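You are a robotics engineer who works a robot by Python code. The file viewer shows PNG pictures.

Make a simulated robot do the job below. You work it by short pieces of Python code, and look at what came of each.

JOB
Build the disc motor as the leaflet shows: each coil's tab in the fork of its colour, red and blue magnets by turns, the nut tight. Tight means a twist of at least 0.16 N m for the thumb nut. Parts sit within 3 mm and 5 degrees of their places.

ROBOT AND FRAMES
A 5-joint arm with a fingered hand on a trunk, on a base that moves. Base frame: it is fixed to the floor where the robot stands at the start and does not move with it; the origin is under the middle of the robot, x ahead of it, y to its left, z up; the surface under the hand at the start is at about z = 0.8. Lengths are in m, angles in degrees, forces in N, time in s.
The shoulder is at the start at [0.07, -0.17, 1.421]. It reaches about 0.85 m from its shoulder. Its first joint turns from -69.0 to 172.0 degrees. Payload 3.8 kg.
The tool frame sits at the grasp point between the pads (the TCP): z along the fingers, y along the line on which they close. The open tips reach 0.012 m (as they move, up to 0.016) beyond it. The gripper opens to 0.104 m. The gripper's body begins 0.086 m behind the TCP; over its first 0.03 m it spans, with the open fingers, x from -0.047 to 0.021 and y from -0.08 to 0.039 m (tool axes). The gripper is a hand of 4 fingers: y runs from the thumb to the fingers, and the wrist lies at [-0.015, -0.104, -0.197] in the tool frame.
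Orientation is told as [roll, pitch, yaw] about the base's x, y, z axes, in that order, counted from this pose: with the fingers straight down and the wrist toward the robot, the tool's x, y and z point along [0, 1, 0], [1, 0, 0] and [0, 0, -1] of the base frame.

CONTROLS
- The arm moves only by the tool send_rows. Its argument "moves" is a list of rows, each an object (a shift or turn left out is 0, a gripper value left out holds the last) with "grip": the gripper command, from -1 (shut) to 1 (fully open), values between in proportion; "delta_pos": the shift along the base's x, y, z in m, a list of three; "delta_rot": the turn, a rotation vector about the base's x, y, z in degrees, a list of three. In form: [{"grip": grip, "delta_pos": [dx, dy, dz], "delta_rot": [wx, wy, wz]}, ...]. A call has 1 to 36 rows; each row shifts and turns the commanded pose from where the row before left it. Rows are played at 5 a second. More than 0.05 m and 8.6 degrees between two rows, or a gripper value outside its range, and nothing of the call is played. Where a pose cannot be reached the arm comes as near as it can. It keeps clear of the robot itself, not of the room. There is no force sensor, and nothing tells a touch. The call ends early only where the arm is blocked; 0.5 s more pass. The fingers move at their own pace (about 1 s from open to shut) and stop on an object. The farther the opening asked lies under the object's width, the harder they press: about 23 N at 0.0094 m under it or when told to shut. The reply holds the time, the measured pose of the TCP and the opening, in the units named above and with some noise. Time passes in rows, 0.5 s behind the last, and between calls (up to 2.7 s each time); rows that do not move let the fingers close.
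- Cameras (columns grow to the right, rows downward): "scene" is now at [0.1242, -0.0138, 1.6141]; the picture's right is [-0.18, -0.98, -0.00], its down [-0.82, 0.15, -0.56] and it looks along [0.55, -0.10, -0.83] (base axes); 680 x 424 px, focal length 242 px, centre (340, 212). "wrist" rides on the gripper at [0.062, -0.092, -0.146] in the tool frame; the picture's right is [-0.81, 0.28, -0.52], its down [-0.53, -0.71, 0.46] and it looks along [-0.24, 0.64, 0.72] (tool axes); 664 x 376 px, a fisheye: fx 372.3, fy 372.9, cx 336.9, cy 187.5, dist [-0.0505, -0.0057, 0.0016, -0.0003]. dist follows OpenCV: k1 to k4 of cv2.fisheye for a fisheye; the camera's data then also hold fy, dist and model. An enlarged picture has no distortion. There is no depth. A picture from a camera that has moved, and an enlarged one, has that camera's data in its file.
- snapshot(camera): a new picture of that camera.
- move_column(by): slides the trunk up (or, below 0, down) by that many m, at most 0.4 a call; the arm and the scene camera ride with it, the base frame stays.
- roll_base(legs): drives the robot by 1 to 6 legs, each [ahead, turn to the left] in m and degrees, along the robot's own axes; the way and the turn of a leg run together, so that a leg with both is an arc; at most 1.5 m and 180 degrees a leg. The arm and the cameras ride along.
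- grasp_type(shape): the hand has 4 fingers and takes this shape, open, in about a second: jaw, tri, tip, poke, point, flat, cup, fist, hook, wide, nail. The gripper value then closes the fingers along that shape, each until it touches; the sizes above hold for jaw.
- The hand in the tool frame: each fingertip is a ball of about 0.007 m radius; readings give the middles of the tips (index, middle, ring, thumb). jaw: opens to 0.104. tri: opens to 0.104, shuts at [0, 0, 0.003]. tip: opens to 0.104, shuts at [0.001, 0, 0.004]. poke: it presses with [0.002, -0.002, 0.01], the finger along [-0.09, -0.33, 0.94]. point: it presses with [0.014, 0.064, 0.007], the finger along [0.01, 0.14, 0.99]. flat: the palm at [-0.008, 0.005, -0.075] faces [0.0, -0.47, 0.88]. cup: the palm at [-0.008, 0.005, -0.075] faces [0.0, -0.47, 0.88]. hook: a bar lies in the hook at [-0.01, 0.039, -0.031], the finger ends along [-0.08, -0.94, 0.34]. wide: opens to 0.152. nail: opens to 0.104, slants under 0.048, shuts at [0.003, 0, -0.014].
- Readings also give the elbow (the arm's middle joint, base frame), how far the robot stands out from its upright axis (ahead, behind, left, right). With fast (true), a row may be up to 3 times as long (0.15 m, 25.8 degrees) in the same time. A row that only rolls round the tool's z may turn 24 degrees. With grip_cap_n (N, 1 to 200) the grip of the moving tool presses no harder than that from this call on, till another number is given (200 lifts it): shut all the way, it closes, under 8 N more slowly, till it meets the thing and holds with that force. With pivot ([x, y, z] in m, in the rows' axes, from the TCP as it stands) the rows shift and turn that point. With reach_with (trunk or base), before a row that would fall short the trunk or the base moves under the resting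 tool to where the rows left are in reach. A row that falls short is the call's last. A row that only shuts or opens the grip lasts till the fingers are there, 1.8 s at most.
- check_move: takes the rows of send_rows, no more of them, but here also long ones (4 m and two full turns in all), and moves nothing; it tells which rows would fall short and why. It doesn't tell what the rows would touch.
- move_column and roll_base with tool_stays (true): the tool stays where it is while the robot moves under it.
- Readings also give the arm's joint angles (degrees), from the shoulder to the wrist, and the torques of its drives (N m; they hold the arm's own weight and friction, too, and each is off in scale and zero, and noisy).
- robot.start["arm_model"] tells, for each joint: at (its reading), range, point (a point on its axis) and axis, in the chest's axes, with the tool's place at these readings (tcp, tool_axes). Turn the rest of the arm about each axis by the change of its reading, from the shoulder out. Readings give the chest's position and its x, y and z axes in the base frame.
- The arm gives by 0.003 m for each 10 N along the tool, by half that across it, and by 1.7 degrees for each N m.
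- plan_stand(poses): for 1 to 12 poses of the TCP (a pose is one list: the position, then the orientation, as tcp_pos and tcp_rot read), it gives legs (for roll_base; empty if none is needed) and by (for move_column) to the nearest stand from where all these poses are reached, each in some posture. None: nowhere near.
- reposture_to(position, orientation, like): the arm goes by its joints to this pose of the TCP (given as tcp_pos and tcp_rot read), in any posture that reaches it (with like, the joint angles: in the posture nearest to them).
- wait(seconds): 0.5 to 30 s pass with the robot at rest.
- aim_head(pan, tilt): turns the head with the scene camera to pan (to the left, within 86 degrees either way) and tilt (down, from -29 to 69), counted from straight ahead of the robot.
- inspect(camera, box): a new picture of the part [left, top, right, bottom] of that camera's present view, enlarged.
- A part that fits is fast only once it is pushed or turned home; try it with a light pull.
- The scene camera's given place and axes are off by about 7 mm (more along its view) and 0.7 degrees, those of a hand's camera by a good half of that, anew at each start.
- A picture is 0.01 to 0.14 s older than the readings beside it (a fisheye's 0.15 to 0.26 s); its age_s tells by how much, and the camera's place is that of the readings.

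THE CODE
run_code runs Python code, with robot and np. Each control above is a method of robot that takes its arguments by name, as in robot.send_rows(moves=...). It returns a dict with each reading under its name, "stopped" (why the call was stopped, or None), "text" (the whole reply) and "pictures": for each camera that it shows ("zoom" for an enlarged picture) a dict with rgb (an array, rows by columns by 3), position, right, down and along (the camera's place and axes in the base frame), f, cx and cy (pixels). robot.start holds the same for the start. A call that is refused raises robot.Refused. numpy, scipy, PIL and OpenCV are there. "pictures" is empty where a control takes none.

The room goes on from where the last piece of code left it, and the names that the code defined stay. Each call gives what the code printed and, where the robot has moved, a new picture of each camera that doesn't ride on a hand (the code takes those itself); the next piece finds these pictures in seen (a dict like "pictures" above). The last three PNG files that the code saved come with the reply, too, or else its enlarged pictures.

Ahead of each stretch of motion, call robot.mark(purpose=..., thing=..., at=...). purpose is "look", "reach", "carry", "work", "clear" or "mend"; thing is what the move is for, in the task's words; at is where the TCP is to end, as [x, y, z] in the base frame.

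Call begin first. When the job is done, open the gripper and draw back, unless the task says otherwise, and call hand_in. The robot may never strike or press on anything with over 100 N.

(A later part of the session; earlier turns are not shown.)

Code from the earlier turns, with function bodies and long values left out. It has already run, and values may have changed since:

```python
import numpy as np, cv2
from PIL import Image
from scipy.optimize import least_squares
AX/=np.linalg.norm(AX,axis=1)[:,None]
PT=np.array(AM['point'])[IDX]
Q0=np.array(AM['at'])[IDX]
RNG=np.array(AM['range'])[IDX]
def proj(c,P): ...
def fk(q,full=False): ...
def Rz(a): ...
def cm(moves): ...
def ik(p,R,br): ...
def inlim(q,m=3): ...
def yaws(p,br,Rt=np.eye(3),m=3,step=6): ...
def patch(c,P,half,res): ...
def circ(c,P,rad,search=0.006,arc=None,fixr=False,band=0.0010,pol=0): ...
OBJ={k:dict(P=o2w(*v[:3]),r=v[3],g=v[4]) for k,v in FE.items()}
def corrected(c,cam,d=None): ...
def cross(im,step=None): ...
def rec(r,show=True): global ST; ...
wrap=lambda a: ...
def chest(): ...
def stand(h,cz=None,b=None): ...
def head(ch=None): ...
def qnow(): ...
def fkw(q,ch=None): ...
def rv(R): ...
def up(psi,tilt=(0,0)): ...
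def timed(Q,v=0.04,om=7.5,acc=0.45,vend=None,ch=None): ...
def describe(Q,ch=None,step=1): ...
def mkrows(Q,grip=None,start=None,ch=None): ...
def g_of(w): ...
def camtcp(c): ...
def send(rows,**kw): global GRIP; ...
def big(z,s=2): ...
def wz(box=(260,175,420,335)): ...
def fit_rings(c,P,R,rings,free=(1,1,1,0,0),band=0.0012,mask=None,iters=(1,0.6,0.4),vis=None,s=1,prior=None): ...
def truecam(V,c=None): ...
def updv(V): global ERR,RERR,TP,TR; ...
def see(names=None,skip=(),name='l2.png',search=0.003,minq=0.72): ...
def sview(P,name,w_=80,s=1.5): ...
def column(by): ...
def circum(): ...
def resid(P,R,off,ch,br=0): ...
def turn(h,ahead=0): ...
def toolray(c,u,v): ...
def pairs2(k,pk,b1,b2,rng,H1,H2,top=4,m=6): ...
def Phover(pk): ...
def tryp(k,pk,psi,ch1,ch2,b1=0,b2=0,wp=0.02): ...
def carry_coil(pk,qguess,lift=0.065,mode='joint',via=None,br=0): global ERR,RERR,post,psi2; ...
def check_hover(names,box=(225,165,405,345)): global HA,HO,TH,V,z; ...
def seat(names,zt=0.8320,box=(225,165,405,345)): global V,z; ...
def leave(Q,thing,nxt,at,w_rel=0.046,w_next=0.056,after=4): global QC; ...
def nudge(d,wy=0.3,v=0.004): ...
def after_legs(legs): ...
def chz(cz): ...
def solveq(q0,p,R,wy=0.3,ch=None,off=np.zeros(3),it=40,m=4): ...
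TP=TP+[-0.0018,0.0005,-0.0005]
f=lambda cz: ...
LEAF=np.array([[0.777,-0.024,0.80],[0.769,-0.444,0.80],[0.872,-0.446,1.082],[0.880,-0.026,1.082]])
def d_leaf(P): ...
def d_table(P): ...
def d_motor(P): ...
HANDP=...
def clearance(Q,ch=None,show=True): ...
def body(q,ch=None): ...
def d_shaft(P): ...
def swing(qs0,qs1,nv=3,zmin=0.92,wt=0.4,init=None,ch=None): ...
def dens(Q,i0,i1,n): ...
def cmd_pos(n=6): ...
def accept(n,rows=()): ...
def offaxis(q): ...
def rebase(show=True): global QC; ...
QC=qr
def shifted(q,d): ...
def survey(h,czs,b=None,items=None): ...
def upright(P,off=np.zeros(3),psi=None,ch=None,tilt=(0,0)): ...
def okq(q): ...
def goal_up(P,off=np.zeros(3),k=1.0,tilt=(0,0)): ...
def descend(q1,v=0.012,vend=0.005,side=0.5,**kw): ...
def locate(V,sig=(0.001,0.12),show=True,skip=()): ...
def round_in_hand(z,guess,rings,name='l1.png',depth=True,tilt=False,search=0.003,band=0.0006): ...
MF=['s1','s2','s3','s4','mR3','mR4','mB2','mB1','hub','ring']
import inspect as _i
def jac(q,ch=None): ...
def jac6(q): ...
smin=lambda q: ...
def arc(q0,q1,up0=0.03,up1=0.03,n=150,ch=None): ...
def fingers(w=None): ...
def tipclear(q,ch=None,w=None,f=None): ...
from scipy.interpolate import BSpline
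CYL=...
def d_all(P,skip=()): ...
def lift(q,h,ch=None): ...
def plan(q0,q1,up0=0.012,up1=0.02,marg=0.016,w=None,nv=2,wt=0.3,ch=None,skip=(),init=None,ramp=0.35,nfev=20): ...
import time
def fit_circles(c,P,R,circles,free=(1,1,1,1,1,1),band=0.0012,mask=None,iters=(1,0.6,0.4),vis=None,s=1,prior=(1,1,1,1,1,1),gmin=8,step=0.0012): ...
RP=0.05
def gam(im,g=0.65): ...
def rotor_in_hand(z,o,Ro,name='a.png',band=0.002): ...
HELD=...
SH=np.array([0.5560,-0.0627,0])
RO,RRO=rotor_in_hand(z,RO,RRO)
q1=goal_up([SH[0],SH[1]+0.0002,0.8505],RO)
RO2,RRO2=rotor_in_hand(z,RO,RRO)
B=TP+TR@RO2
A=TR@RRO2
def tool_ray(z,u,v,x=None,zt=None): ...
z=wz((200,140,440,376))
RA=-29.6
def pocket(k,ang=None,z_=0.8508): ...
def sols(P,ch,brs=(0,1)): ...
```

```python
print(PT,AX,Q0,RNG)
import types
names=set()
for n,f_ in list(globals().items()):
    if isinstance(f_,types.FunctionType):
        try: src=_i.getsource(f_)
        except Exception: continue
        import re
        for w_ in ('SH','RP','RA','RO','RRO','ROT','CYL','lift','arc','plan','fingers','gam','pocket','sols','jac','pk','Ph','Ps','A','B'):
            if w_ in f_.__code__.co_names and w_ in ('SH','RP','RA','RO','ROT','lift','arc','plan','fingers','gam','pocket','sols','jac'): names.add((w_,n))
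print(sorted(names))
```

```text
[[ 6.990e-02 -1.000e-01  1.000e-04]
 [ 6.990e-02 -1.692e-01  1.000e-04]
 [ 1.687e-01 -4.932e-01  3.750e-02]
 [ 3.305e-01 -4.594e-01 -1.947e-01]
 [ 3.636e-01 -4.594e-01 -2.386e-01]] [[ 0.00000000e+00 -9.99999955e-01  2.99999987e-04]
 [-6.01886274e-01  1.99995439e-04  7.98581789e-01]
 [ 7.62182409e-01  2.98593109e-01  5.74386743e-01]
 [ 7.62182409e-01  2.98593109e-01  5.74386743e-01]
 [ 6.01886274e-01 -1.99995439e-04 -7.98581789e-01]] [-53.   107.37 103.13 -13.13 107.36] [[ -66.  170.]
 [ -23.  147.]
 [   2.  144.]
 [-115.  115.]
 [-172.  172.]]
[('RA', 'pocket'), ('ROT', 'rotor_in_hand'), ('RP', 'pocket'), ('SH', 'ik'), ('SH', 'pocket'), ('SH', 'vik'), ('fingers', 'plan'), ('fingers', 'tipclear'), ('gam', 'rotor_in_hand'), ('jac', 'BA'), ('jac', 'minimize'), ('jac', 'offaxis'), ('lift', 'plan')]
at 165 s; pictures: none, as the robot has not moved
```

```python
AXS=SH.copy(); SH=PT[1].copy()
c,C=chest(); p,R=fk(QC)[:2]; print(ik(p,R,0),QC)
def pocket(k,ang=None,z_=0.8508): a=np.radians((RA if ang is None else ang)+45*k); return np.array([AXS[0]+RP*np.cos(a),AXS[1]+RP*np.sin(a),z_])
for h in (25,15,5):
  for cz in (1.455,1.37,1.285):
    ch=stand(h,cz); s=''
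    for k in range(8):
        a=wrap(RA+45*k); s+=' | %d:'%a
        for br,y,q in sols(pocket(k,z_=0.862),ch):
            al=np.degrees(np.arcsin(np.cos(np.radians(y-a)))); s+=' %s%d(%d)'%('b' if br else '',y,al)
    print(h,cz,s)
    print('      ',' '.join('%s:%s'%(k,[y for br,y,q in sols(OBJ[k]['P'],ch)]) for k in OBJ if OBJ[k]['g']=='mag'))
```

```text
(array([-31.62102464,  31.86638281, 101.45944684, -38.82500986,
        48.15094669]), np.float64(-0.001821106847632238)) [-31.62141454  31.86374351 101.46028252 -38.82550986  48.14869738]
25 1.455  | -29: -128(-8) -8(68) | 15: -135(-60) -4(70) | 60: 2(31) | 105: 7(-8) | 150: 10(-50) | -164: 9(-83) | -119: -120(89) 4(-33) | -74: -121(43) -5(20)
       mR1:[] mR2:[] mR3:[-8] mR4:[-15] mB1:[] mB2:[-2] mB3:[-102, -4]
25 1.37  | -29: -23(83) | 15: -14(60) | 60: -4(25) | 105: 3(-12) | 150: 10(-50) | -164: 25(-80) | -119: 33(-62) | -74: -15(30)
       mR1:[-1] mR2:[] mR3:[-15] mR4:[-25] mB1:[8] mB2:[-6] mB3:[-62, 21]
25 1.285  | -29: -61(58) | 15: -35(39) b75(30) | 60: -19(10) | 105: -10(-25) b99(83) | 150: | -164: | -119: | -74:
       mR1:[-6] mR2:[-14] mR3:[-25] mR4:[-42] mB1:[5] mB2:[-12] mB3:[]
15 1.455  | -29: -154(-34) -11(71) | 15: -157(-82) -6(68) | 60: -1(28) | 105: 2(-13) | 150: 2(-58) | -164: -2(-72) | -119: -8(-21) | -74: -148(16) -12(27)
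       mR1:[] mR2:[] mR3:[-6] mR4:[-13] mB1:[] mB2:[] mB3:[-136, -19]
15 1.37  | -29: -18(78) | 15: -11(63) | 60: -4(25) | 105: -1(-16) | 150: -2(-62) | -164: -6(-68) | -119: -14(-15) | -74: -21(36)
       mR1:[] mR2:[] mR3:[-9] mR4:[-18] mB1:[13] mB2:[0] mB3:[-120, -27]
15 1.285  | -29: -30(89) | 15: -19(55) | 60: -10(19) | 105: -7(-22) | 150: -9(-69) | -164: -17(-57) b79(-26) | -119: -31(1) b87(-63) | -74: -37(52)
       mR1:[2] mR2:[-5] mR3:[-14] mR4:[-24] mB1:[13] mB2:[-2] mB3:[-12, 46]
5 1.455  | -29: -11(71) | 15: -5(69) | 60: -1(28) | 105: 1(-14) | 150: -2(-62) | -164: -7(-67) | -119: -12(-17) | -74: -169(-4) -13(28)
       mR1:[] mR2:[] mR3:[-3] mR4:[-10] mB1:[] mB2:[] mB3:[-24]
5 1.37  | -29: -14(74) | 15: -7(67) | 60: -2(27) | 105: 0(-15) | 150: -4(-64) | -164: -9(-65) | -119: -16(-13) | -74: -18(33)
       mR1:[] mR2:[] mR3:[-5] mR4:[-12] mB1:[17] mB2:[5] mB3:[-31]
5 1.285  | -29: -19(79) | 15: -10(64) | 60: -4(25) | 105: -2(-17) | 150: -6(-66) | -164: -15(-59) | -119: -23(-6) | -74: -24(39)
       mR1:[] mR2:[] mR3:[-6] mR4:[-15] mB1:[19] mB2:[5] mB3:[-44]
at 165 s; pictures: none, as the robot has not moved
```

```python
print(np.array(LEAF).round(4)); print(HANDP)
for h in (18,21,25,29,33):
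  for cz in (1.30,1.285,1.26):
    ch=stand(h,cz); s=''
    for k in (0,1,2,3,6,7):
        a=wrap(RA+45*k); s+=' | %d:'%a
        for br,y,q in sols(pocket(k,z_=0.862),ch,(0,)):
            al=np.degrees(np.arcsin(np.cos(np.radians(y-a)))); s+=' %s%d(%d)'%('b' if br else '',y,al)
    print(h,cz,s,'  ',' '.join('%s:%s'%(k,[(y,int(q[2])) if k=='mR2' else y for br,y,q in sols(OBJ[k]['P'],ch,(0,))]) for k in OBJ if OBJ[k]['g']=='mag'))
sview([0.86,0.0,0.83],'a.png',80)
```

```text
[[ 0.777 -0.024  0.8  ]
 [ 0.769 -0.444  0.8  ]
 [ 0.872 -0.446  1.082]
 [ 0.88  -0.026  1.082]]
[[ 0.01   0.028 -0.07   0.013]
 [-0.01   0.028 -0.072  0.014]
 [-0.032  0.026 -0.078  0.014]
 [ 0.005  0.    -0.098  0.018]
 [-0.029  0.    -0.1    0.018]
 [-0.013 -0.025 -0.115  0.034]
 [-0.015 -0.055 -0.14   0.038]
 [ 0.003 -0.03  -0.075  0.02 ]
 [ 0.066 -0.1   -0.156  0.025]
 [ 0.03  -0.085 -0.155  0.015]
 [-0.015 -0.104 -0.197  0.058]]
18 1.3  | -29: -32(87) | 15: -20(54) | 60: -11(18) | 105: -6(-21) | -119: -30(0) 7(-36) | -74: -39(54)    mR1:[0] mR2:[(-7, 37)] mR3:[-16] mR4:[-26] mB1:[11] mB2:[-4] mB3:[-22, 47]
18 1.285  | -29: -35(84) | 15: -22(52) | 60: -13(16) | 105: -8(-23) | -119: -36(6) 0(-29) | -74: -44(59)    mR1:[0] mR2:[(-7, 42)] mR3:[-17] mR4:[-28] mB1:[10] mB2:[-5] mB3:[-25]
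18 1.26  | -29: -40(79) | 15: -26(48) | 60: -15(14) | 105: -11(-26) | -119: -46(16) | -74: -52(67)    mR1:[0] mR2:[(-8, 49)] mR3:[-19] mR4:[-31] mB1:[10] mB2:[-6] mB3:[]
21 1.3  | -29: -38(81) | 15: -24(50) | 60: -13(16) | 105: -7(-22) | -119: -35(5) -10(-19) | -74: -48(63)    mR1:[-2] mR2:[(-9, 42)] mR3:[-18] mR4:[-31] mB1:[9] mB2:[-7] mB3:[-31]
21 1.285  | -29: -42(77) | 15: -27(47) | 60: -15(14) | 105: -9(-24) | -119: -45(15) -12(-17) | -74: -56(71)    mR1:[-2] mR2:[(-10, 46)] mR3:[-20] mR4:[-33] mB1:[8] mB2:[-7] mB3:[-32]
21 1.26  | -29: -49(70) | 15: -31(43) | 60: -19(10) | 105: -13(-28) | -119: | -74:    mR1:[-3] mR2:[(-11, 52)] mR3:[-23] mR4:[-37] mB1:[8] mB2:[-9] mB3:[]
25 1.3  | -29: -53(66) | 15: -30(44) | 60: -16(13) | 105: -6(-21) | -119: -24(-5) | -74: -12(27)    mR1:[-5] mR2:[(-13, 47)] mR3:[-23] mR4:[-38] mB1:[6] mB2:[-11] mB3:[-37]
25 1.285  | -29: -61(58) | 15: -35(39) | 60: -19(10) | 105: -10(-25) | -119: | -74:    mR1:[-6] mR2:[(-14, 51)] mR3:[-25] mR4:[-42] mB1:[5] mB2:[-12] mB3:[]
25 1.26  | -29: | 15: -42(32) | 60: -25(4) | 105: | -119: | -74:    mR1:[-7] mR2:[(-15, 56)] mR3:[-29] mR4:[-48] mB1:[4] mB2:[-13] mB3:[]
29 1.3  | -29: | 15: -43(31) | 60: -20(9) 28(57) | 105: -2(-17) 15(0) | -119: -29(0) | -74:    mR1:[-9] mR2:[(-17, 50)] mR3:[-30] mR4:[-52] mB1:[2] mB2:[-15] mB3:[]
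29 1.285  | -29: | 15: -50(24) | 60: -25(4) | 105: -8(-23) 9(-6) | -119: | -74:    mR1:[-10] mR2:[(-18, 54)] mR3:[-33] mR4:[-58] mB1:[2] mB2:[-16] mB3:[]
29 1.26  | -29: | 15: | 60: -34(-4) | 105: | -119: | -74:    mR1:[-11] mR2:[(-20, 59)] mR3:[-39] mR4:[-70] mB1:[1] mB2:[-19] mB3:[]
33 1.3  | -29: | 15: | 60: -28(1) 4(33) | 105: | -119: | -74:    mR1:[-14] mR2:[(-23, 53)] mR3:[-41] mR4:[] mB1:[-1] mB2:[-21] mB3:[]
33 1.285  | -29: | 15: | 60: -38(-8) 1(30) | 105: | -119: | -74:    mR1:[-15] mR2:[(-24, 56)] mR3:[-47] mR4:[] mB1:[-2] mB2:[-23] mB3:[]
33 1.26  | -29: | 15: | 60: | 105: | -119: | -74:    mR1:[-16] mR2:[(-26, 61)] mR3:[-57] mR4:[] mB1:[-4] mB2:[-26] mB3:[]
at 165 s; pictures: a.png
```

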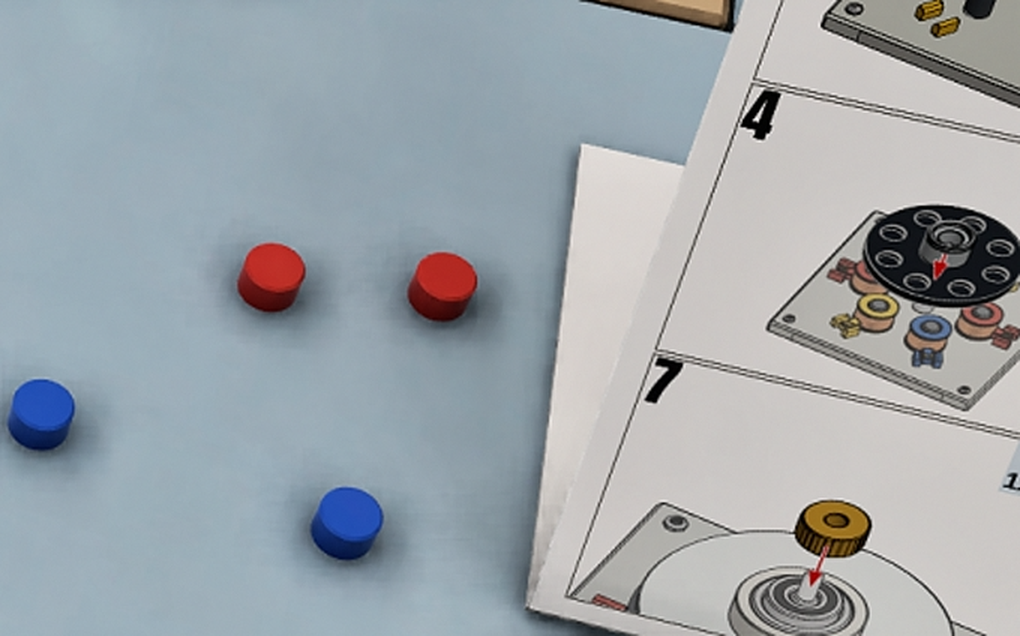

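```python
def yawsets(P,ch,tol=1.5,br=0,m=4):
    ok=[]
    for y in range(-180,180,2):
        q,res=ik(ch[1].T@(np.array(P)-ch[0]),ch[1].T@up(y),br)
        if q is not None and abs(res)<=tol and inlim(q,m): ok.append(y)
    out=[]
    for y in ok:
        if out and y-out[-1][1]==2: out[-1][1]=y
        else: out.append([y,y])
    return out
for h,cz in ((25.2,1.455),(25.2,1.40),(25.2,1.36),(25.2,1.32),(25.2,1.30),(25.2,1.285)):
    ch=stand(h,cz); print(h,cz)
    for k in range(8):
        a=wrap(RA+45*k); S=yawsets(pocket(k,z_=0.862),ch); good=[y for s_ in S for y in range(s_[0],s_[1]+1,2) if -27<=np.degrees(np.arcsin(np.cos(np.radians(y-a))))<=42]
        print('   k%d %d'%(k,a),S,'good',(good[0],good[-1],len(good)) if good else None)
    print('   ',{k:yawsets(OBJ[k]['P'],ch) for k in OBJ if OBJ[k]['g']=='mag'})
```

```text
25.2 1.455
   k0 -29 [[-130, -126], [-10, -6]] good (-130, -126, 3)
   k1 15 [[-136, -134], [-6, -2]] good None
   k2 60 [[0, 4]] good (0, 4, 3)
   k3 105 [[6, 8]] good (6, 8, 2)
   k4 150 [[8, 12]] good None
   k5 -164 [[8, 12]] good None
   k6 -119 [[-122, -118], [2, 8]] good None
   k7 -74 [[-122, -118], [-8, -2]] good (-8, -2, 4)
    {'mR1': [], 'mR2': [], 'mR3': [[-10, -6]], 'mR4': [[-16, -14]], 'mB1': [], 'mB2': [[-4, 0]], 'mB3': [[-104, -98], [-8, 0]]}
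25.2 1.4
   k0 -29 [[-18, -12]] good None
   k1 15 [[-12, -8]] good None
   k2 60 [[-4, 0]] good (-4, 0, 3)
   k3 105 [[4, 6]] good (4, 6, 2)
   k4 150 [[8, 12]] good None
   k5 -164 [[10, 18]] good None
   k6 -119 [[6, 16]] good None
   k7 -74 [[-14, -2]] good (-14, -2, 7)
    {'mR1': [], 'mR2': [], 'mR3': [[-14, -10]], 'mR4': [[-22, -18]], 'mB1': [[8, 10]], 'mB2': [[-6, -4]], 'mB3': [[-84, -74], [2, 10]]}
25.2 1.36
   k0 -29 [[-30, -22]] good None
   k1 15 [[-18, -14]] good None
   k2 60 [[-8, -4]] good (-8, -4, 3)
   k3 105 [[0, 4]] good (0, 4, 3)
   k4 150 [[8, 14]] good None
   k5 -164 [[32, 42]] good None
   k6 -119 [[48, 52]] good None
   k7 -74 [[-32, 20]] good (-26, 20, 24)
    {'mR1': [[-4, -2]], 'mR2': [], 'mR3': [[-148, -146], [-18, -14]], 'mR4': [[-150, -140], [-28, -24]], 'mB1': [[6, 8]], 'mB2': [[-8, -6]], 'mB3': [[-62, -48], [26, 30]]}
25.2 1.32
   k0 -29 [[-48, -40], [24, 30], [46, 46]] good (24, 46, 5)
   k1 15 [[-28, -22]] good None
   k2 60 [[-14, -10]] good (-14, -10, 3)
   k3 105 [[-4, 0]] good (-4, 0, 3)
   k4 150 [[8, 32]] good None
   k5 -164 [] good None
   k6 -119 [[-40, -28]] good (-40, -28, 7)
   k7 -74 [[-74, -54], [-12, -6]] good (-12, -6, 4)
    {'mR1': [[-6, -4]], 'mR2': [[-14, -10]], 'mR3': [[-22, -20]], 'mR4': [[-36, -32]], 'mB1': [[6, 6]], 'mB2': [[-10, -8]], 'mB3': [[-42, -36], [60, 60]]}
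25.2 1.3
   k0 -29 [[-58, -50], [6, 6]] good None
   k1 15 [[-34, -28]] good (-34, -34, 1)
   k2 60 [[-18, -14]] good (-18, -14, 3)
   k3 105 [[-8, -4]] good (-8, -4, 3)
   k4 150 [] good None
   k5 -164 [] good None
   k6 -119 [[-66, -48], [-32, -22]] good (-66, -22, 16)
   k7 -74 [[-14, -12]] good (-14, -12, 2)
    {'mR1': [[-6, -4]], 'mR2': [[-14, -12]], 'mR3': [[-26, -22]], 'mR4': [[-42, -36]], 'mB1': [[4, 6]], 'mB2': [[-12, -10]], 'mB3': [[-40, -36]]}
25.2 1.285
   k0 -29 [[-62, -58]] good None
   k1 15 [[-38, -34]] good (-38, -34, 3)
   k2 60 [[-20, -18]] good (-20, -18, 2)
   k3 105 [[-12, -8], [34, 36]] good (-10, 36, 4)
   k4 150 [] good None
   k5 -164 [] good None
   k6 -119 [[-24, -22]] good (-24, -22, 2)
   k7 -74 [] good None
    {'mR1': [[-8, -6]], 'mR2': [[-16, -12]], 'mR3': [[-28, -24]], 'mR4': [[-44, -40]], 'mB1': [[4, 6]], 'mB2': [[-12, -10]], 'mB3': []}
at 165 s; pictures: none, as the robot has not moved
```

```python
def fingers(w=None):
    w=ST['gripper_width'] if w is None else w; y=(w+0.0165)/2; F=[]
    for x in (0.009,-0.009): F+=[[x,y-0.001,0.004,0.0075],[x,y+0.0095,-0.0073,0.009],[x,y+0.014,-0.019,0.009],[x,0.025+0.7*y,-0.031,0.0105],[x,0.03+0.3*y,-0.055,0.011]]
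    return F+[[0,-y-0.001,0.003,0.0075],[0,-y-0.006,-0.007,0.009],[0,-y-0.011,-0.0165,0.0105],[0,-0.022-0.7*y,-0.04,0.013],[-0.025,-0.005,-0.062,0.011]]
def plan(q0,q1,up0=0.012,up1=0.02,marg=0.016,w=None,w0=None,nv=2,wt=0.3,ch=None,skip=(),init=None,ramp=0.35,nfev=20,dopen=0.03):
    ch=ch or chest(); a,b=lift(q0,up0,ch),lift(q1,up1,ch); H=np.array(HELD+fingers(w)); H0=np.array(HELD+fingers(w0 if w0 is not None else w)); n=nv+4
    kn=np.r_[[0]*3,np.linspace(0,1,n-2),[1]*3]; basis=lambda m:BSpline(kn,np.eye(n),3)(np.linspace(0,1,m)); B0=basis(36)
    ctl=lambda x:np.vstack([q0,a,x.reshape(nv,5),b,q1])
    def parts(Q):
        F=[fkw(q,ch) for q in Q]; P=np.array([t[0] for t in F]); Rr=np.array([t[1] for t in F]); s=np.clip((np.linalg.norm(P-P[0],axis=1)-dopen)/0.03,0,1)[:,None,None]
        X=P[:,None]+np.einsum('nij,nmj->nmi',Rr,H0[None,:,:3]*(1-s)+H[None,:,:3]*s)
        return P,Rr,d_all(X.reshape(-1,3),skip).reshape(len(Q),-1)-H[:,3]
    def bodyc(Q): return np.array([[(d_leaf(B)-rr).min(),(d_table(B)-rr).min(),(d_shaft(B)-rr).min()] for B,rr in (body(q,ch) for q in Q)])
    bn=np.minimum([0.035,0.02,0.015],bodyc([q0,q1]).min(0))
    def f(x):
        Q=B0@ctl(x); P,Rr,D=parts(Q); e0=np.linalg.norm(P-P[0],axis=1); e1=np.linalg.norm(P-P[-1],axis=1)
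        need=np.minimum(marg,np.minimum(D[0][None]+ramp*e0[:,None],D[-1][None]+ramp*e1[:,None]))
        return np.r_[np.diff(P,axis=0).ravel()*6,np.diff(P,2,axis=0).ravel()*25,np.radians(np.diff(Q,axis=0)).ravel()*1.2,np.radians(np.diff(Q,2,axis=0)).ravel()*4,wt*Rr[:,:2,2].ravel(),60*np.maximum(need-D,0).ravel(),40*np.minimum(bodyc(Q[2:-2:3])-bn,0).ravel(),0.1*np.maximum(Q-RNG[:,1]+4,0).ravel(),0.1*np.maximum(RNG[:,0]+4-Q,0).ravel()]
    x0=np.ravel(init if init is not None else [lift(a+(b-a)*(i+1)/(nv+1),0.03,ch) for i in range(nv)])
    s=least_squares(f,x0,x_scale=10,max_nfev=nfev); Q=basis(160)@ctl(s.x); P,Rr,D=parts(Q); m=D.min(1)
    print('clear mm',(m[::12]*1e3).round(0).astype(int),'min inner %.1f'%(m[20:-20].min()*1e3),'max tilt %.1f'%np.degrees(np.arccos(-Rr[:,2,2].max())),'body',bodyc(Q[::4]).min(0).round(3))
    return Q
HELD=[]; CYL['disc']=[AXS[0],AXS[1],0.068,0.851]; CYL['hub']=[AXS[0],AXS[1],0.021,0.8765]; CYL.pop('stack'); CYL.pop('spacerM')
ERR=np.array([-0.0007,0.0008,0.0003]); RERR=np.eye(3); ZG=0.8138; MO=np.array([0,0.0,0])
def grasp_q(k,psi=None): P=OBJ[k]['P']; return upright(np.array([P[0],P[1],ZG])-ERR,MO,psi=psi)
q1=grasp_q('mB3',-4)
QQ=plan(QC,q1,w=0.036,w0=0.05,up0=0.025,up1=0.02,dopen=0.06); Q=timed(QQ,v=0.035,vend=0.008); describe(Q); print(cm(mkrows(Q)))
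```

```text
clear mm [ 5  7 23 32 38 39 40 42 27 20 25 16 13  6] min inner 13.6 max tilt 4.1 body [0.212 0.072 0.028]
0 [ 0.556 -0.064  0.868] yaw 1.5 [-0.1 -0.1] [-32.  32. 101. -39.  48.]
1 [ 0.557 -0.066  0.877] yaw 1.6 [-0.2 -0.2] [-32.  33. 103. -40.  49.]
2 [ 0.559 -0.075  0.898] yaw 3.3 [-1.1 -1.3] [-35.  38. 107. -41.  52.]
3 [ 0.562 -0.089  0.927] yaw 8.5 [-2.1 -3.1] [-40.  46. 112. -39.  56.]
4 [ 0.56  -0.109  0.932] yaw 12.2 [-1.7 -3. ] [-45.  54. 110. -33.  61.]
5 [ 0.556 -0.132  0.908] yaw 8.5 [-1.2 -1.6] [-44.  51. 104. -29.  62.]
6 [ 0.55  -0.152  0.882] yaw 4.3 [-0.6 -0.4] [-42.  48.  98. -25.  63.]
7 [ 0.543 -0.171  0.86 ] yaw 0.9 [-0.   0.3] [-41.  45.  92. -22.  63.]
8 [ 0.539 -0.185  0.846] yaw -1.1 [0.2 0.4] [-40.  44.  87. -19.  63.]
9 [ 0.538 -0.196  0.836] yaw -2.2 [0.3 0.3] [-39.  43.  84. -17.  63.]
10 [ 0.537 -0.203  0.828] yaw -3.0 [0.2 0.2] [-38.  42.  81. -16.  62.]
11 [ 0.537 -0.207  0.821] yaw -3.5 [0.1 0.1] [-36.  41.  79. -15.  62.]
12 [ 0.537 -0.208  0.816] yaw -3.8 [0. 0.] [-36.  40.  77. -14.  61.]
13 [ 0.537 -0.208  0.813] yaw -3.9 [0. 0.] [-35.  40.  77. -14.  61.]
every row is in reach
at 165 s; pictures: scene
```

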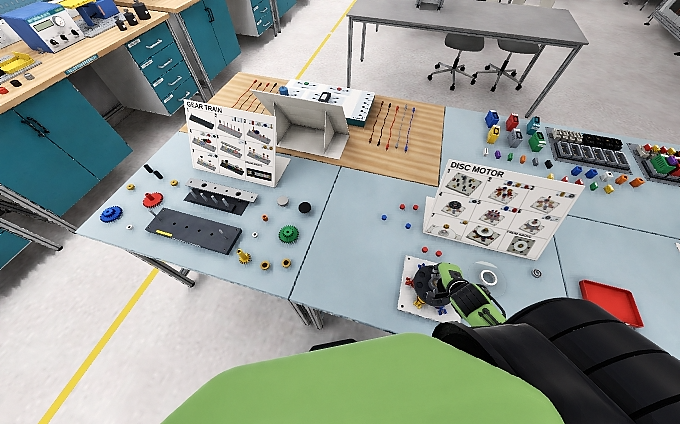

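```python
src=_i.getsource(plan).replace("x0=np.ravel(init if init is not None else [lift(a+(b-a)*(i+1)/(nv+1),0.03,ch) for i in range(nv)])","X0=[np.ravel(init)] if init is not None else [np.ravel([lift(a+(b-a)*(i+1)/(nv+1),hh,ch) for i in range(nv)]) for hh in (0.01,0.04,0.08)]").replace("s=least_squares(f,x0,x_scale=10,max_nfev=nfev);","SS=[least_squares(f,x0,x_scale=10,max_nfev=nfev) for x0 in X0]; print('costs',[round(s_.cost,3) for s_ in SS]); s=min(SS,key=lambda s_:s_.cost);").replace('nfev=20','nfev=35')
PLANSRC=src; exec(src)
t0=time.time(); QQ=plan(QC,q1,w=0.036,w0=0.05,up0=0.02,up1=0.02,dopen=0.06,marg=0.013,ramp=0.25); Q=timed(QQ,v=0.035,vend=0.01); describe(Q); print(cm(mkrows(Q)),time.time()-t0)
```

```text
costs [np.float64(0.139), np.float64(0.173), np.float64(0.173)]
clear mm [ 5  5 15 13 19 33 39 37 31 25 19 16 12  6] min inner 9.8 max tilt 3.3 body [0.201 0.072 0.028]
0 [ 0.556 -0.064  0.868] yaw 1.5 [-0.1 -0.1] [-32.  32. 101. -39.  48.]
1 [ 0.557 -0.069  0.875] yaw 1.2 [-0.1 -0.3] [-33.  33. 103. -40.  50.]
2 [ 0.56  -0.093  0.878] yaw 0.5 [-0.2 -1.3] [-34.  37. 102. -38.  53.]
3 [ 0.565 -0.127  0.875] yaw -0.4 [-0.4 -2.6] [-36.  41.  99. -35.  57.]
4 [ 0.57  -0.162  0.871] yaw -1.1 [-0.6 -3.3] [-37.  44.  94. -31.  61.]
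5 [ 0.559 -0.181  0.856] yaw -2.0 [-0.5 -1. ] [-38.  44.  89. -24.  63.]
6 [ 0.545 -0.189  0.842] yaw -2.5 [-0.1  0.3] [-38.  43.  85. -19.  63.]
7 [ 0.54  -0.2    0.832] yaw -3.0 [0.1 0.3] [-38.  42.  82. -17.  63.]
8 [ 0.538 -0.207  0.823] yaw -3.4 [0.1 0.1] [-37.  41.  79. -15.  62.]
9 [ 0.537 -0.208  0.816] yaw -3.7 [0. 0.] [-36.  40.  77. -14.  61.]
10 [ 0.537 -0.208  0.813] yaw -3.9 [0. 0.] [-35.  40.  77. -14.  61.]
every row is in reach 11.61921215057373
at 165 s; pictures: scene
```

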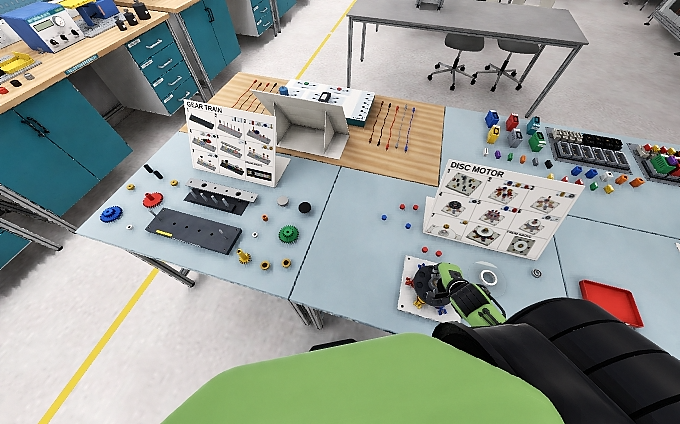

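```python
def go(Q,grips=None,**kw):
    """play a joint path; grips: list of (distance from the start, opening)"""
    global QC
    assert np.abs(Q[0]-QC).max()<1e-3; rows=mkrows(Q); P=np.array([fkw(q)[0] for q in Q]); d=np.maximum.accumulate(np.linalg.norm(P-P[0],axis=1))
    for dist,w_ in grips or []:
        for i,r_ in enumerate(rows):
            if d[i]>=dist: r_['grip']=g_of(w_)
    t=cm(rows[:36]); assert t.startswith('every'),t
    send(rows,**kw); QC=Q[-1].copy(); print('q-qc',(qnow()-QC).round(2)); rebase()
MAG=[(0.0099,0,(95,265)),(0.0089,0.001,0),(0.0099,-0.0111,(-65,65))]
def mag_look(guess,name='a.png',tilt=False,search=0.004,box=(260,175,420,335)):
    z=wz(box); return round_in_hand(z,np.array(guess,float),MAG,name=name,tilt=tilt,search=search)
QQ=plan(QC,q1,w=0.036,w0=0.058,up0=0.022,up1=0.02,dopen=0.06,marg=0.013,ramp=0.25); Q=timed(QQ,v=0.035,vend=0.01); describe(Q,step=2)
assert max(fkw(q)[0][2] for q in Q)<0.93 and cm(mkrows(Q)).startswith('every')
robot.mark(purpose='clear',thing='rotor',at=[0.56,-0.1,0.88]); send([{'grip':g_of(0.058)}])
robot.mark(purpose='reach',thing='blue magnet',at=[0.537,-0.208,0.814]); go(Q,[(0.07,0.036)])
V=see(['s2','s4','mB3','mR4','mR3','ring']); o,ax=mag_look([0,0,0.003])
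```

```text
costs [np.float64(0.045), np.float64(0.045), np.float64(0.045)]
clear mm [ 6  9 11 19 17 14 13 15 21 26 23 15 12  6] min inner 9.6 max tilt 1.5 body [0.208 0.072 0.028]
0 [ 0.556 -0.064  0.868] yaw 1.5 [-0.1 -0.1] [-32.  32. 101. -39.  48.]
2 [ 0.559 -0.088  0.883] yaw 0.8 [-0.5 -0.7] [-35.  37. 103. -39.  54.]
4 [ 0.562 -0.152  0.867] yaw -0.2 [-0.9 -1. ] [-38.  43.  94. -28.  61.]
6 [ 0.545 -0.192  0.841] yaw -2.1 [-0.1 -0.1] [-38.  43.  85. -19.  63.]
8 [ 0.538 -0.207  0.822] yaw -3.4 [0.1 0. ] [-37.  41.  79. -15.  62.]
10 [ 0.537 -0.208  0.813] yaw -3.9 [0. 0.] [-35.  40.  77. -14.  61.]
t 166.6 stop None tcp [0.5563, -0.063, 0.8681] [-0.1, 0.0, 1.5] w 0.0573 q [-31.6, 31.8, 0.0, 101.5, 0.0, -38.9, 48.1] chest [0.1312, 0.1367, 1.455] base [0.1334, 0.1369, 25.2]
t 169.1 stop None tcp [0.5363, -0.208, 0.8135] [-0.1, 0.1, -3.6] w 0.0353 q [-35.1, 39.6, 0.0, 76.5, 0.0, -13.7, 60.2] chest [0.1313, 0.1367, 1.455] base [0.1334, 0.1369, 25.2]
q-qc [ 0.07 -0.24 -0.05 -0.03 -0.31]
rebase by [-0.25  0.14  0.15] cmd-joints [ 0.84 -0.87  1.27]
view shift [-0.53 -1.36  0.14] [-0.06  0.03 -0.04] {'s2': (0.02, 0.05), 's4': (0.02, 0.1), 'mB3': (0.07, -0.01)}
true tcp [ 0.5356 -0.2062  0.8137] yaw -3.75 tilt [0.11 0.11] err [-1.1   2.17  0.23] [0.17 0.06 0.07] true-joints [-0.26  1.3   1.5 ] true-read [-0.65  1.75  0.23]
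in tool [-0.89 -0.14  1.55] axis [ 0. -0.] r 9.94 [(43, -0.05), (66, 0.01), (3, 0.26)]
at 169 s; pictures: scene, l2.png, a.png
```

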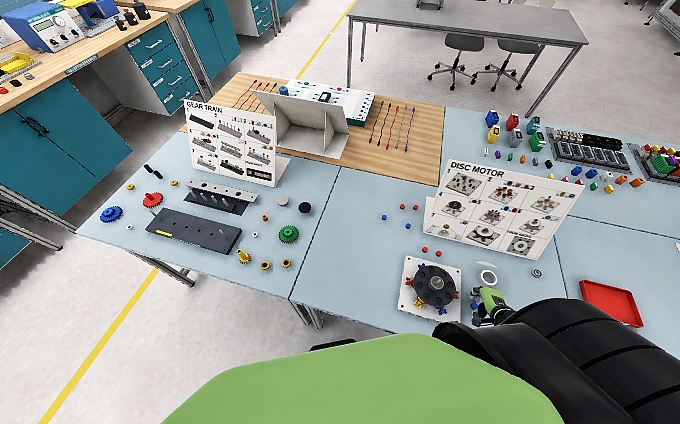

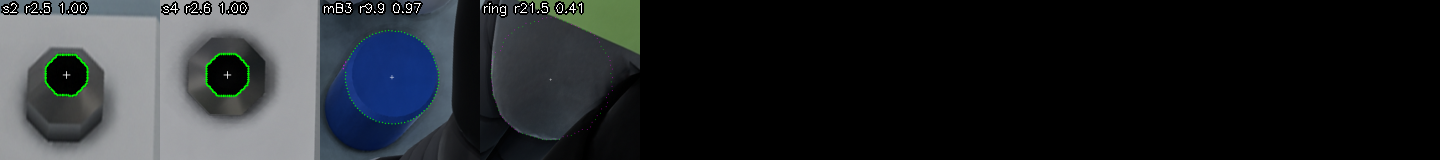

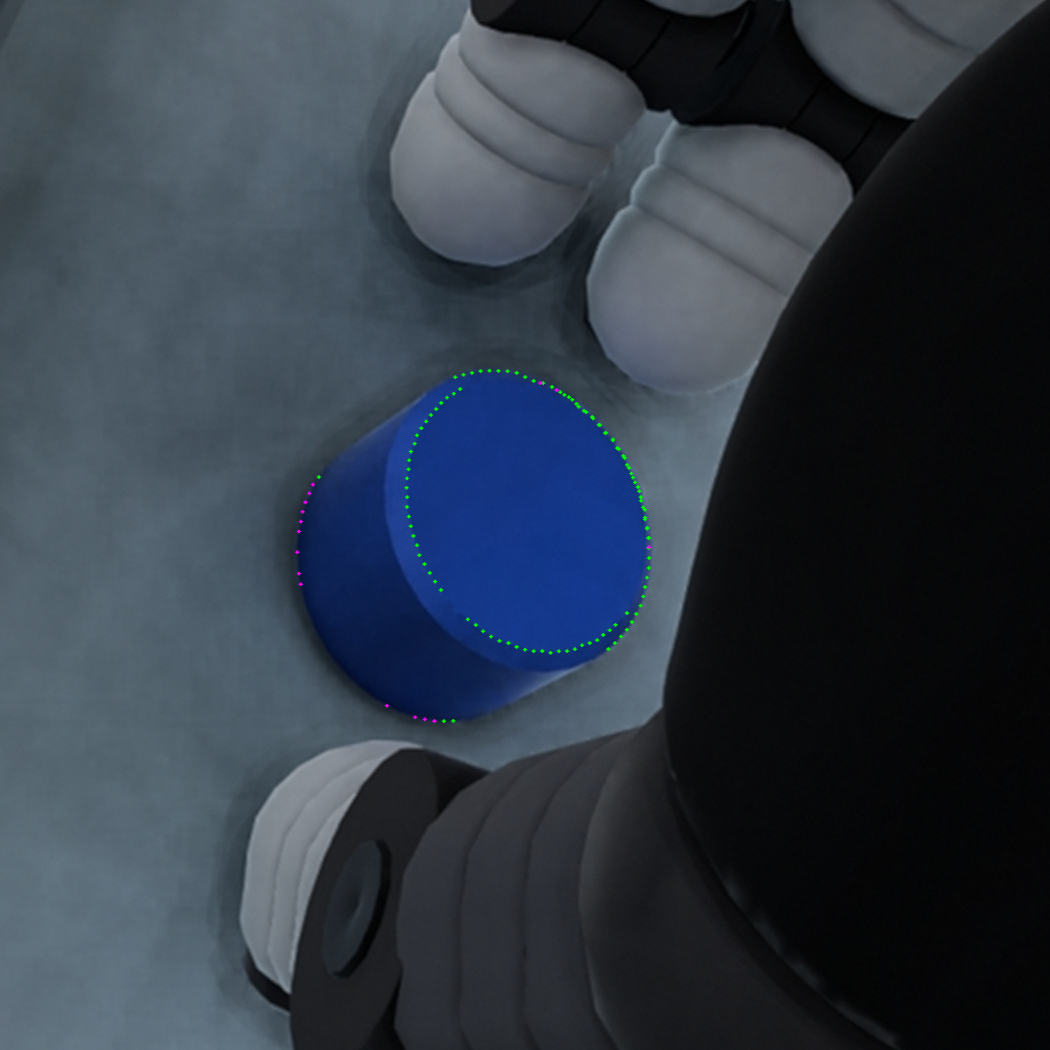

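```python
z=wz(); c=truecam(V,z); P=OBJ['mB3']['P']
P1,r1,inl,_,_=circ(c,P,0.0099,0.001); print(P1,r1,inl)
for h in (0.0008,0.0012,0.0016):
    P2,r2,inl,_,_=circ(c,P+[0,0,h],0.0088,0.0006,band=0.0005); print('top',h,((P2-P1)*1e3).round(2),round(r2*1e3,2),inl)
Pb,_,info=fit_rings(c,P1+[0,0,-0.0104],np.eye(3),[(0.0099,0,(-65,65))],(0,0,1,0,0),band=0.0015); print('bottom',((Pb-P1)*1e3).round(2),info)
im=patch(c,P,0.02,0.00004); Image.fromarray(cross(gam(im),0.005/0.00004)).save('a.png')
```

```text
[ 0.53611798 -0.20763234  0.81102599] 0.009917558937674278 0.9888888888888889
top 0.0008 [ 0.19 -0.19  0.8 ] 8.99 0.8444444444444444
top 0.0012 [-0.04 -0.    1.2 ] 8.97 0.8444444444444444
top 0.0016 [-0.28  0.19  1.6 ] 8.95 0.8444444444444444
bottom [  0.     0.   -12.08] [(30, -0.0)]
at 169 s; pictures: a.png
```

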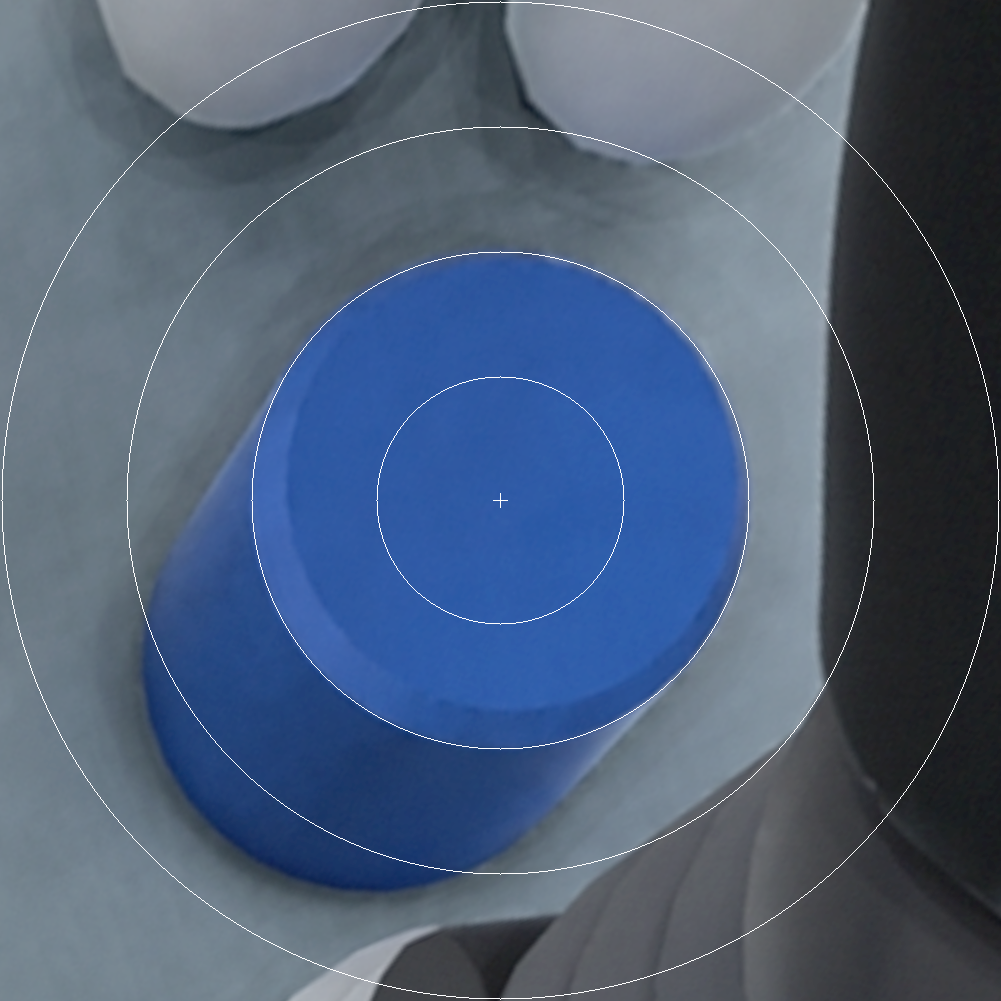

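```python
MAG=[(0.00992,0,0),(0.00897,0.00115,(-110,110)),(0.00992,-0.0121,(-65,65))]
send([{'grip':-1}],grip_cap_n=10); print(ST['fingertips'])
o,ax=mag_look([0,0,0.0027],tilt=True); HO=o.copy()
def held_mag(o): return [[o[0]+0.007*np.cos(a),o[1]+0.007*np.sin(a),o[2]+0.010,0.003] for a in np.arange(6)*np.pi/3]
def hover_q(k,psi,gap=0.005,ch=None,tilt=(0,0)): return upright(pocket(k,z_=0.8508+0.013+gap)-ERR,HO,psi=psi,ch=ch,tilt=tilt)
HELD=held_mag(HO); CYL.pop('mB3'); ERR=np.array([-0.0007,0.001,0.0003])
q1=hover_q(7,-5); QQ=plan(QC,q1,up0=0.02,up1=0.012,marg=0.014); Q=timed(QQ,v=0.03,vend=0.009); describe(Q); print(cm(mkrows(Q)))
```

```text
t 170.8 stop None tcp [0.5363, -0.208, 0.8135] [-0.1, 0.1, -3.6] w 0.0139 q [-35.1, 39.6, 0.0, 76.6, 0.0, -13.7, 60.2] chest [0.1313, 0.1367, 1.455] base [0.1334, 0.1369, 25.2]
[[0.0086, 0.0113, 0.004], [-0.0092, 0.0133, 0.0047], [-0.0245, -0.007, -0.0604], [-0.0001, -0.0157, 0.0013]]
in tool [-1.97  1.61  2.73] axis [-0.41  0.15] r 9.80 [(49, 0.01), (24, -0.02), (16, -0.01)]
costs [np.float64(0.026), np.float64(0.026), np.float64(0.026)]
clear mm [-1 11 19 17 20 25 22 18 15 14 15 15 12  6] min inner 13.7 max tilt 1.1 body [0.204 0.069 0.041]
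0 [ 0.537 -0.208  0.814] yaw -3.8 [ 0.  -0.1] [-35.  40.  77. -14.  60.]
1 [ 0.537 -0.208  0.82 ] yaw -3.5 [ 0.1 -0. ] [-36.  41.  78. -15.  61.]
2 [ 0.541 -0.199  0.835] yaw -2.9 [ 0.2 -0. ] [-38.  43.  83. -18.  63.]
3 [ 0.551 -0.18   0.85 ] yaw -2.4 [-0.  -0.2] [-38.  44.  88. -22.  64.]
4 [ 0.56  -0.162  0.867] yaw -1.7 [-0.5 -0.6] [-38.  44.  93. -27.  64.]
5 [ 0.566 -0.145  0.878] yaw -1.8 [-0.8 -0.8] [-38.  44.  97. -31.  63.]
6 [ 0.568 -0.131  0.882] yaw -2.8 [-0.7 -0.6] [-37.  43.  99. -35.  62.]
7 [ 0.568 -0.12   0.881] yaw -3.9 [-0.4 -0.3] [-35.  41. 100. -37.  62.]
8 [ 0.569 -0.112  0.878] yaw -4.6 [-0.1 -0.1] [-34.  39. 100. -38.  60.]
9 [ 0.569 -0.11   0.873] yaw -4.8 [-0. -0.] [-33.  38.  99. -38.  59.]
10 [ 0.569 -0.11   0.871] yaw -4.8 [0. 0.] [-33.  38.  99. -38.  59.]
every row is in reach
at 171 s; pictures: scene, a.png
```

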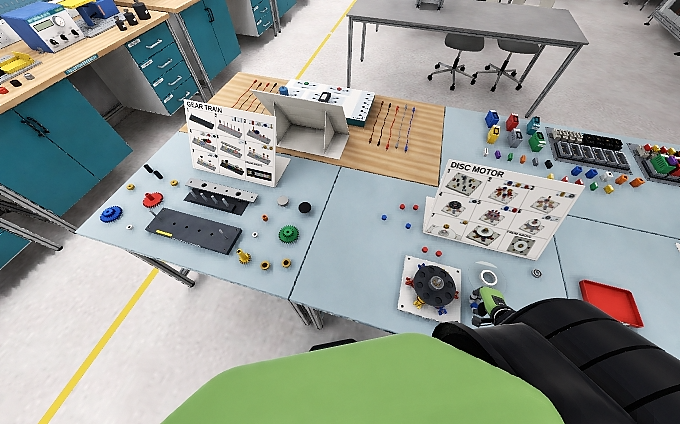

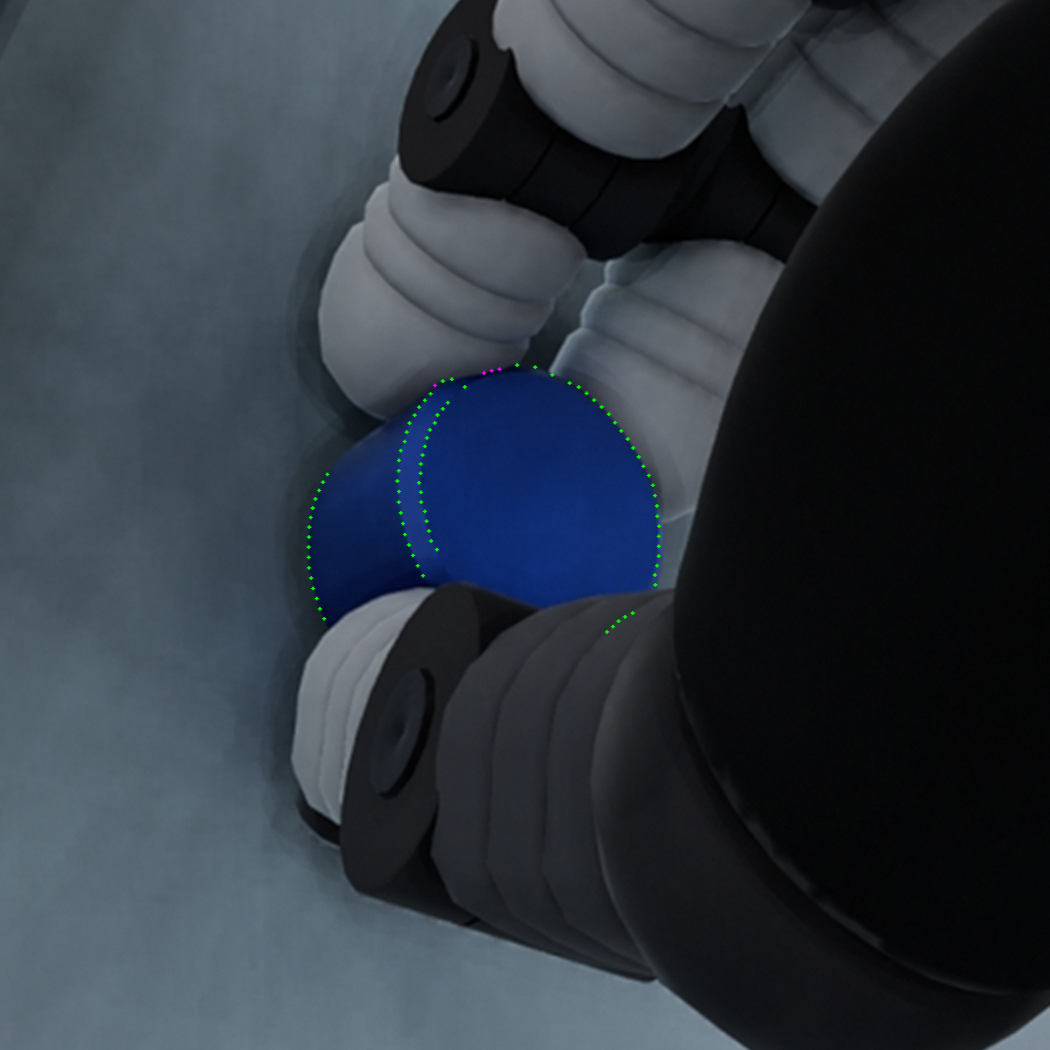

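```python
robot.mark(purpose='carry',thing='blue magnet',at=[0.569,-0.11,0.863])
q2=lift(QC,0.012); go(timed(np.linspace(QC,q2,20),v=0.012)); print(ST['fingertips'])
o,ax=mag_look(HO,tilt=True)
```

```text
t 171.8 stop None tcp [0.5367, -0.2072, 0.8242] [0.0, 0.2, -3.1] w 0.0138 q [-37.1, 41.5, 0.0, 79.6, 0.0, -15.0, 62.1] chest [0.1313, 0.1366, 1.455] base [0.1334, 0.1369, 25.2]
q-qc [ 0.26 -0.33 -0.28  0.09 -0.32]
rebase by [ 0.01  0.18 -0.02] cmd-joints [ 0.26 -0.65  1.55]
[[0.0082, 0.0113, 0.0037], [-0.0092, 0.0133, 0.0047], [-0.0251, -0.0051, -0.0658], [-0.0001, -0.0157, 0.0013]]
in tool [-2.2   0.8   2.09] axis [-0.4   0.83] r 9.87 [(52, 0.01), (19, -0.02), (15, 0.01)]
at 172 s; pictures: scene, a.png
```

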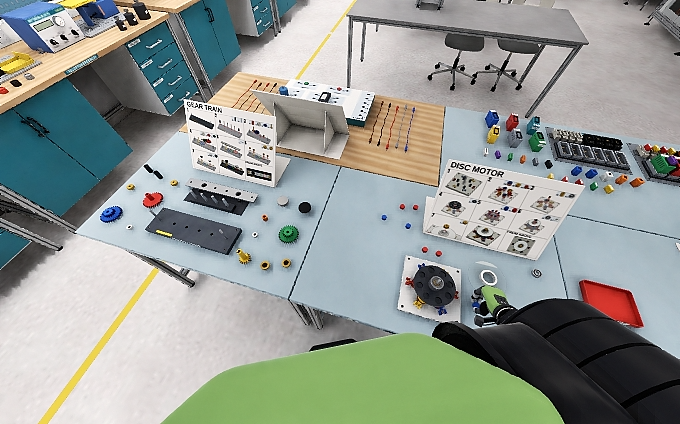

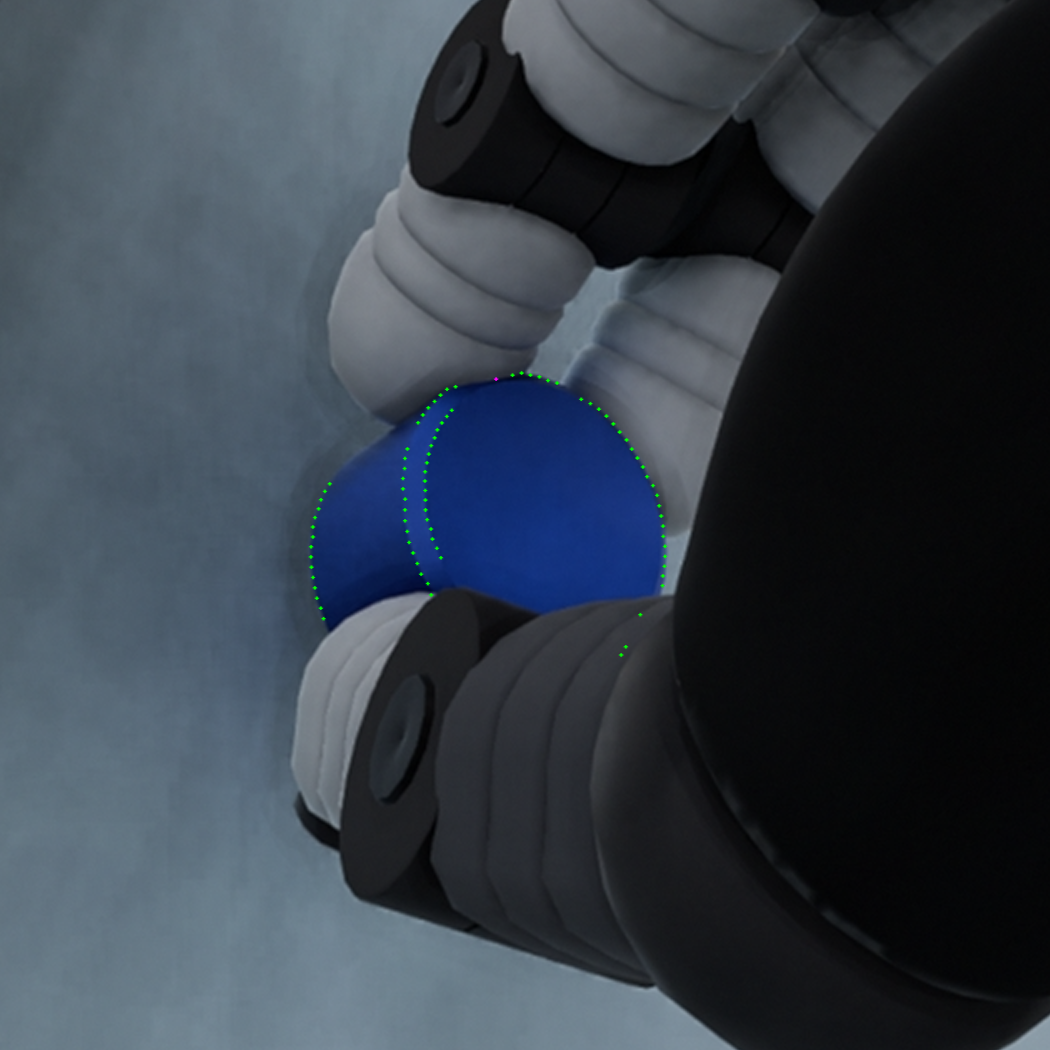

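```python
HO=o.copy(); HELD=held_mag(HO); FILLED={}
def rot_model():
    M=[(0,0,-0.0005,0.068,(75,285)),(0,0,-0.0085,0.068,(-45,45)),(0,0,0.0249,0.021,(100,260))]
    for k in range(8):
        a=np.radians(45*k); M.append((RP*np.cos(a),RP*np.sin(a),-0.0006,0.0104,(50,310)) if k not in FILLED else (RP*np.cos(a),RP*np.sin(a),MH,0.00992,(0,360)))
    return M
MH=0.006
def rotor_see(V,name='b.png',scan=8):
    """the rotor's pose as the wrist camera sees it, in the frame of that view"""
    global RA
    c0=truecam(V); t=np.linspace(0,2*np.pi,40); X=np.r_[AXS[:2],0.8508]+0.07*np.stack([np.cos(t),np.sin(t),0*t],1); uv=proj(c0,X); lo=np.maximum(uv.min(0),0); hi=np.minimum(uv.max(0),[664,376])
    z=wz((int(lo[0]),int(lo[1]),int(hi[0]),int(hi[1]))); c=truecam(V,z); P0=np.r_[AXS[:2],0.8508]; M=rot_model(); best=None
    for da in np.arange(-scan,scan+0.1,2.0):
        P,R,info=fit_circles(c,P0,Rz(RA+da),M,free=(0,0,0,0,0,1),band=0.001,iters=(1,0.7)); n=sum(i[0] for i in info[3:])
        if best is None or n>best[0]: best=(n,R)
    vis=gam(big(z,1.5)); P,R,info=fit_circles(c,P0,best[1],M,band=0.0012,iters=(1,0.6,0.4),vis=vis,s=1.5,prior=(0.002,0.002,0.001,0.015,0.015,1))
    if name: Image.fromarray(vis).save(name)
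    RA=np.degrees(np.arctan2(R[1,0],R[0,0])); print('rotor off',((P-P0)*1e3).round(2),'lean',np.degrees(R[:2,2]).round(2),'angle %.2f'%RA,[i[0] for i in info]); return P,R
def pocket_err(k,names=None,scan=8):
    global HO,PKT
    V=see(names or ['s1','s2','s3','s4','mR3','mR4','mB2','mB1','ring'],name=None); P,R=rotor_see(V,scan=scan); o,ax=mag_look(HO,tilt=True); HO=o.copy()
    a=np.radians(45*k); PKT=P+R@[RP*np.cos(a),RP*np.sin(a),0]; foot=TP+TR@(o-0.0131*ax); e=foot-PKT
    print('foot - pocket',(e*1e3).round(2),'lean',np.degrees((TR@ax)[:2]).round(1),'fingertips over the disc %.1f'%((TP[2]-0.0125-PKT[2])*1e3)); return e,o-0.0131*ax
q1=hover_q(7,-5); QQ=plan(QC,q1,up0=0.012,up1=0.012,marg=0.014); Q=timed(QQ,v=0.03,vend=0.009); go(Q)
e,foot=pocket_err(7)
```

```text
costs [np.float64(0.021), np.float64(0.021), np.float64(0.021)]
clear mm [11 19 19 19 24 27 22 18 15 14 15 15 12  6] min inner 13.6 max tilt 1.0 body [0.203 0.08  0.04 ]
t 174.0 stop None tcp [0.5681, -0.1086, 0.8714] [-0.2, 0.3, -5.0] w 0.0138 q [-32.9, 37.7, 0.0, 98.6, 0.0, -38.3, 58.6] chest [0.1313, 0.1366, 1.455] base [0.1334, 0.1369, 25.2]
q-qc [-0.01 -0.18  0.05 -0.32 -0.35]
rebase by [-0.06 -0.2   0.07] cmd-joints [ 1.46 -0.19  0.9 ]
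view shift [-0.98  0.34  0.09] [ 0.03  0.08 -0.04] {'s1': (0.03, 0.08), 's3': (0.04, 0.06), 'mR3': (0.03, 0.02), 'mR4': (0.02, 0.02)}
true tcp [ 0.5672 -0.1076  0.8707] yaw -4.87 tilt [ 0.2  -0.15] err [-2.15  2.26  0.07] [0.16 0.07 0.04] true-joints [-0.69  2.07  0.97] true-read [-0.92  1.03 -0.67]
rotor off [-0.11  0.09  0.24] lean [-0.31  0.08] angle -29.43 [141, 41, 44, 22, 31, 34, 35, 33, 37, 36, 10]
in tool [-2.01  0.56  1.64] axis [-0.58  0.98] r 9.85 [(49, 0.01), (21, -0.01), (15, 0.0)]
foot - pocket [-2.02  1.27  4.82] lean [ 1.1 -0.5] fingertips over the disc 7.1
at 174 s; pictures: scene, b.png, a.png
```

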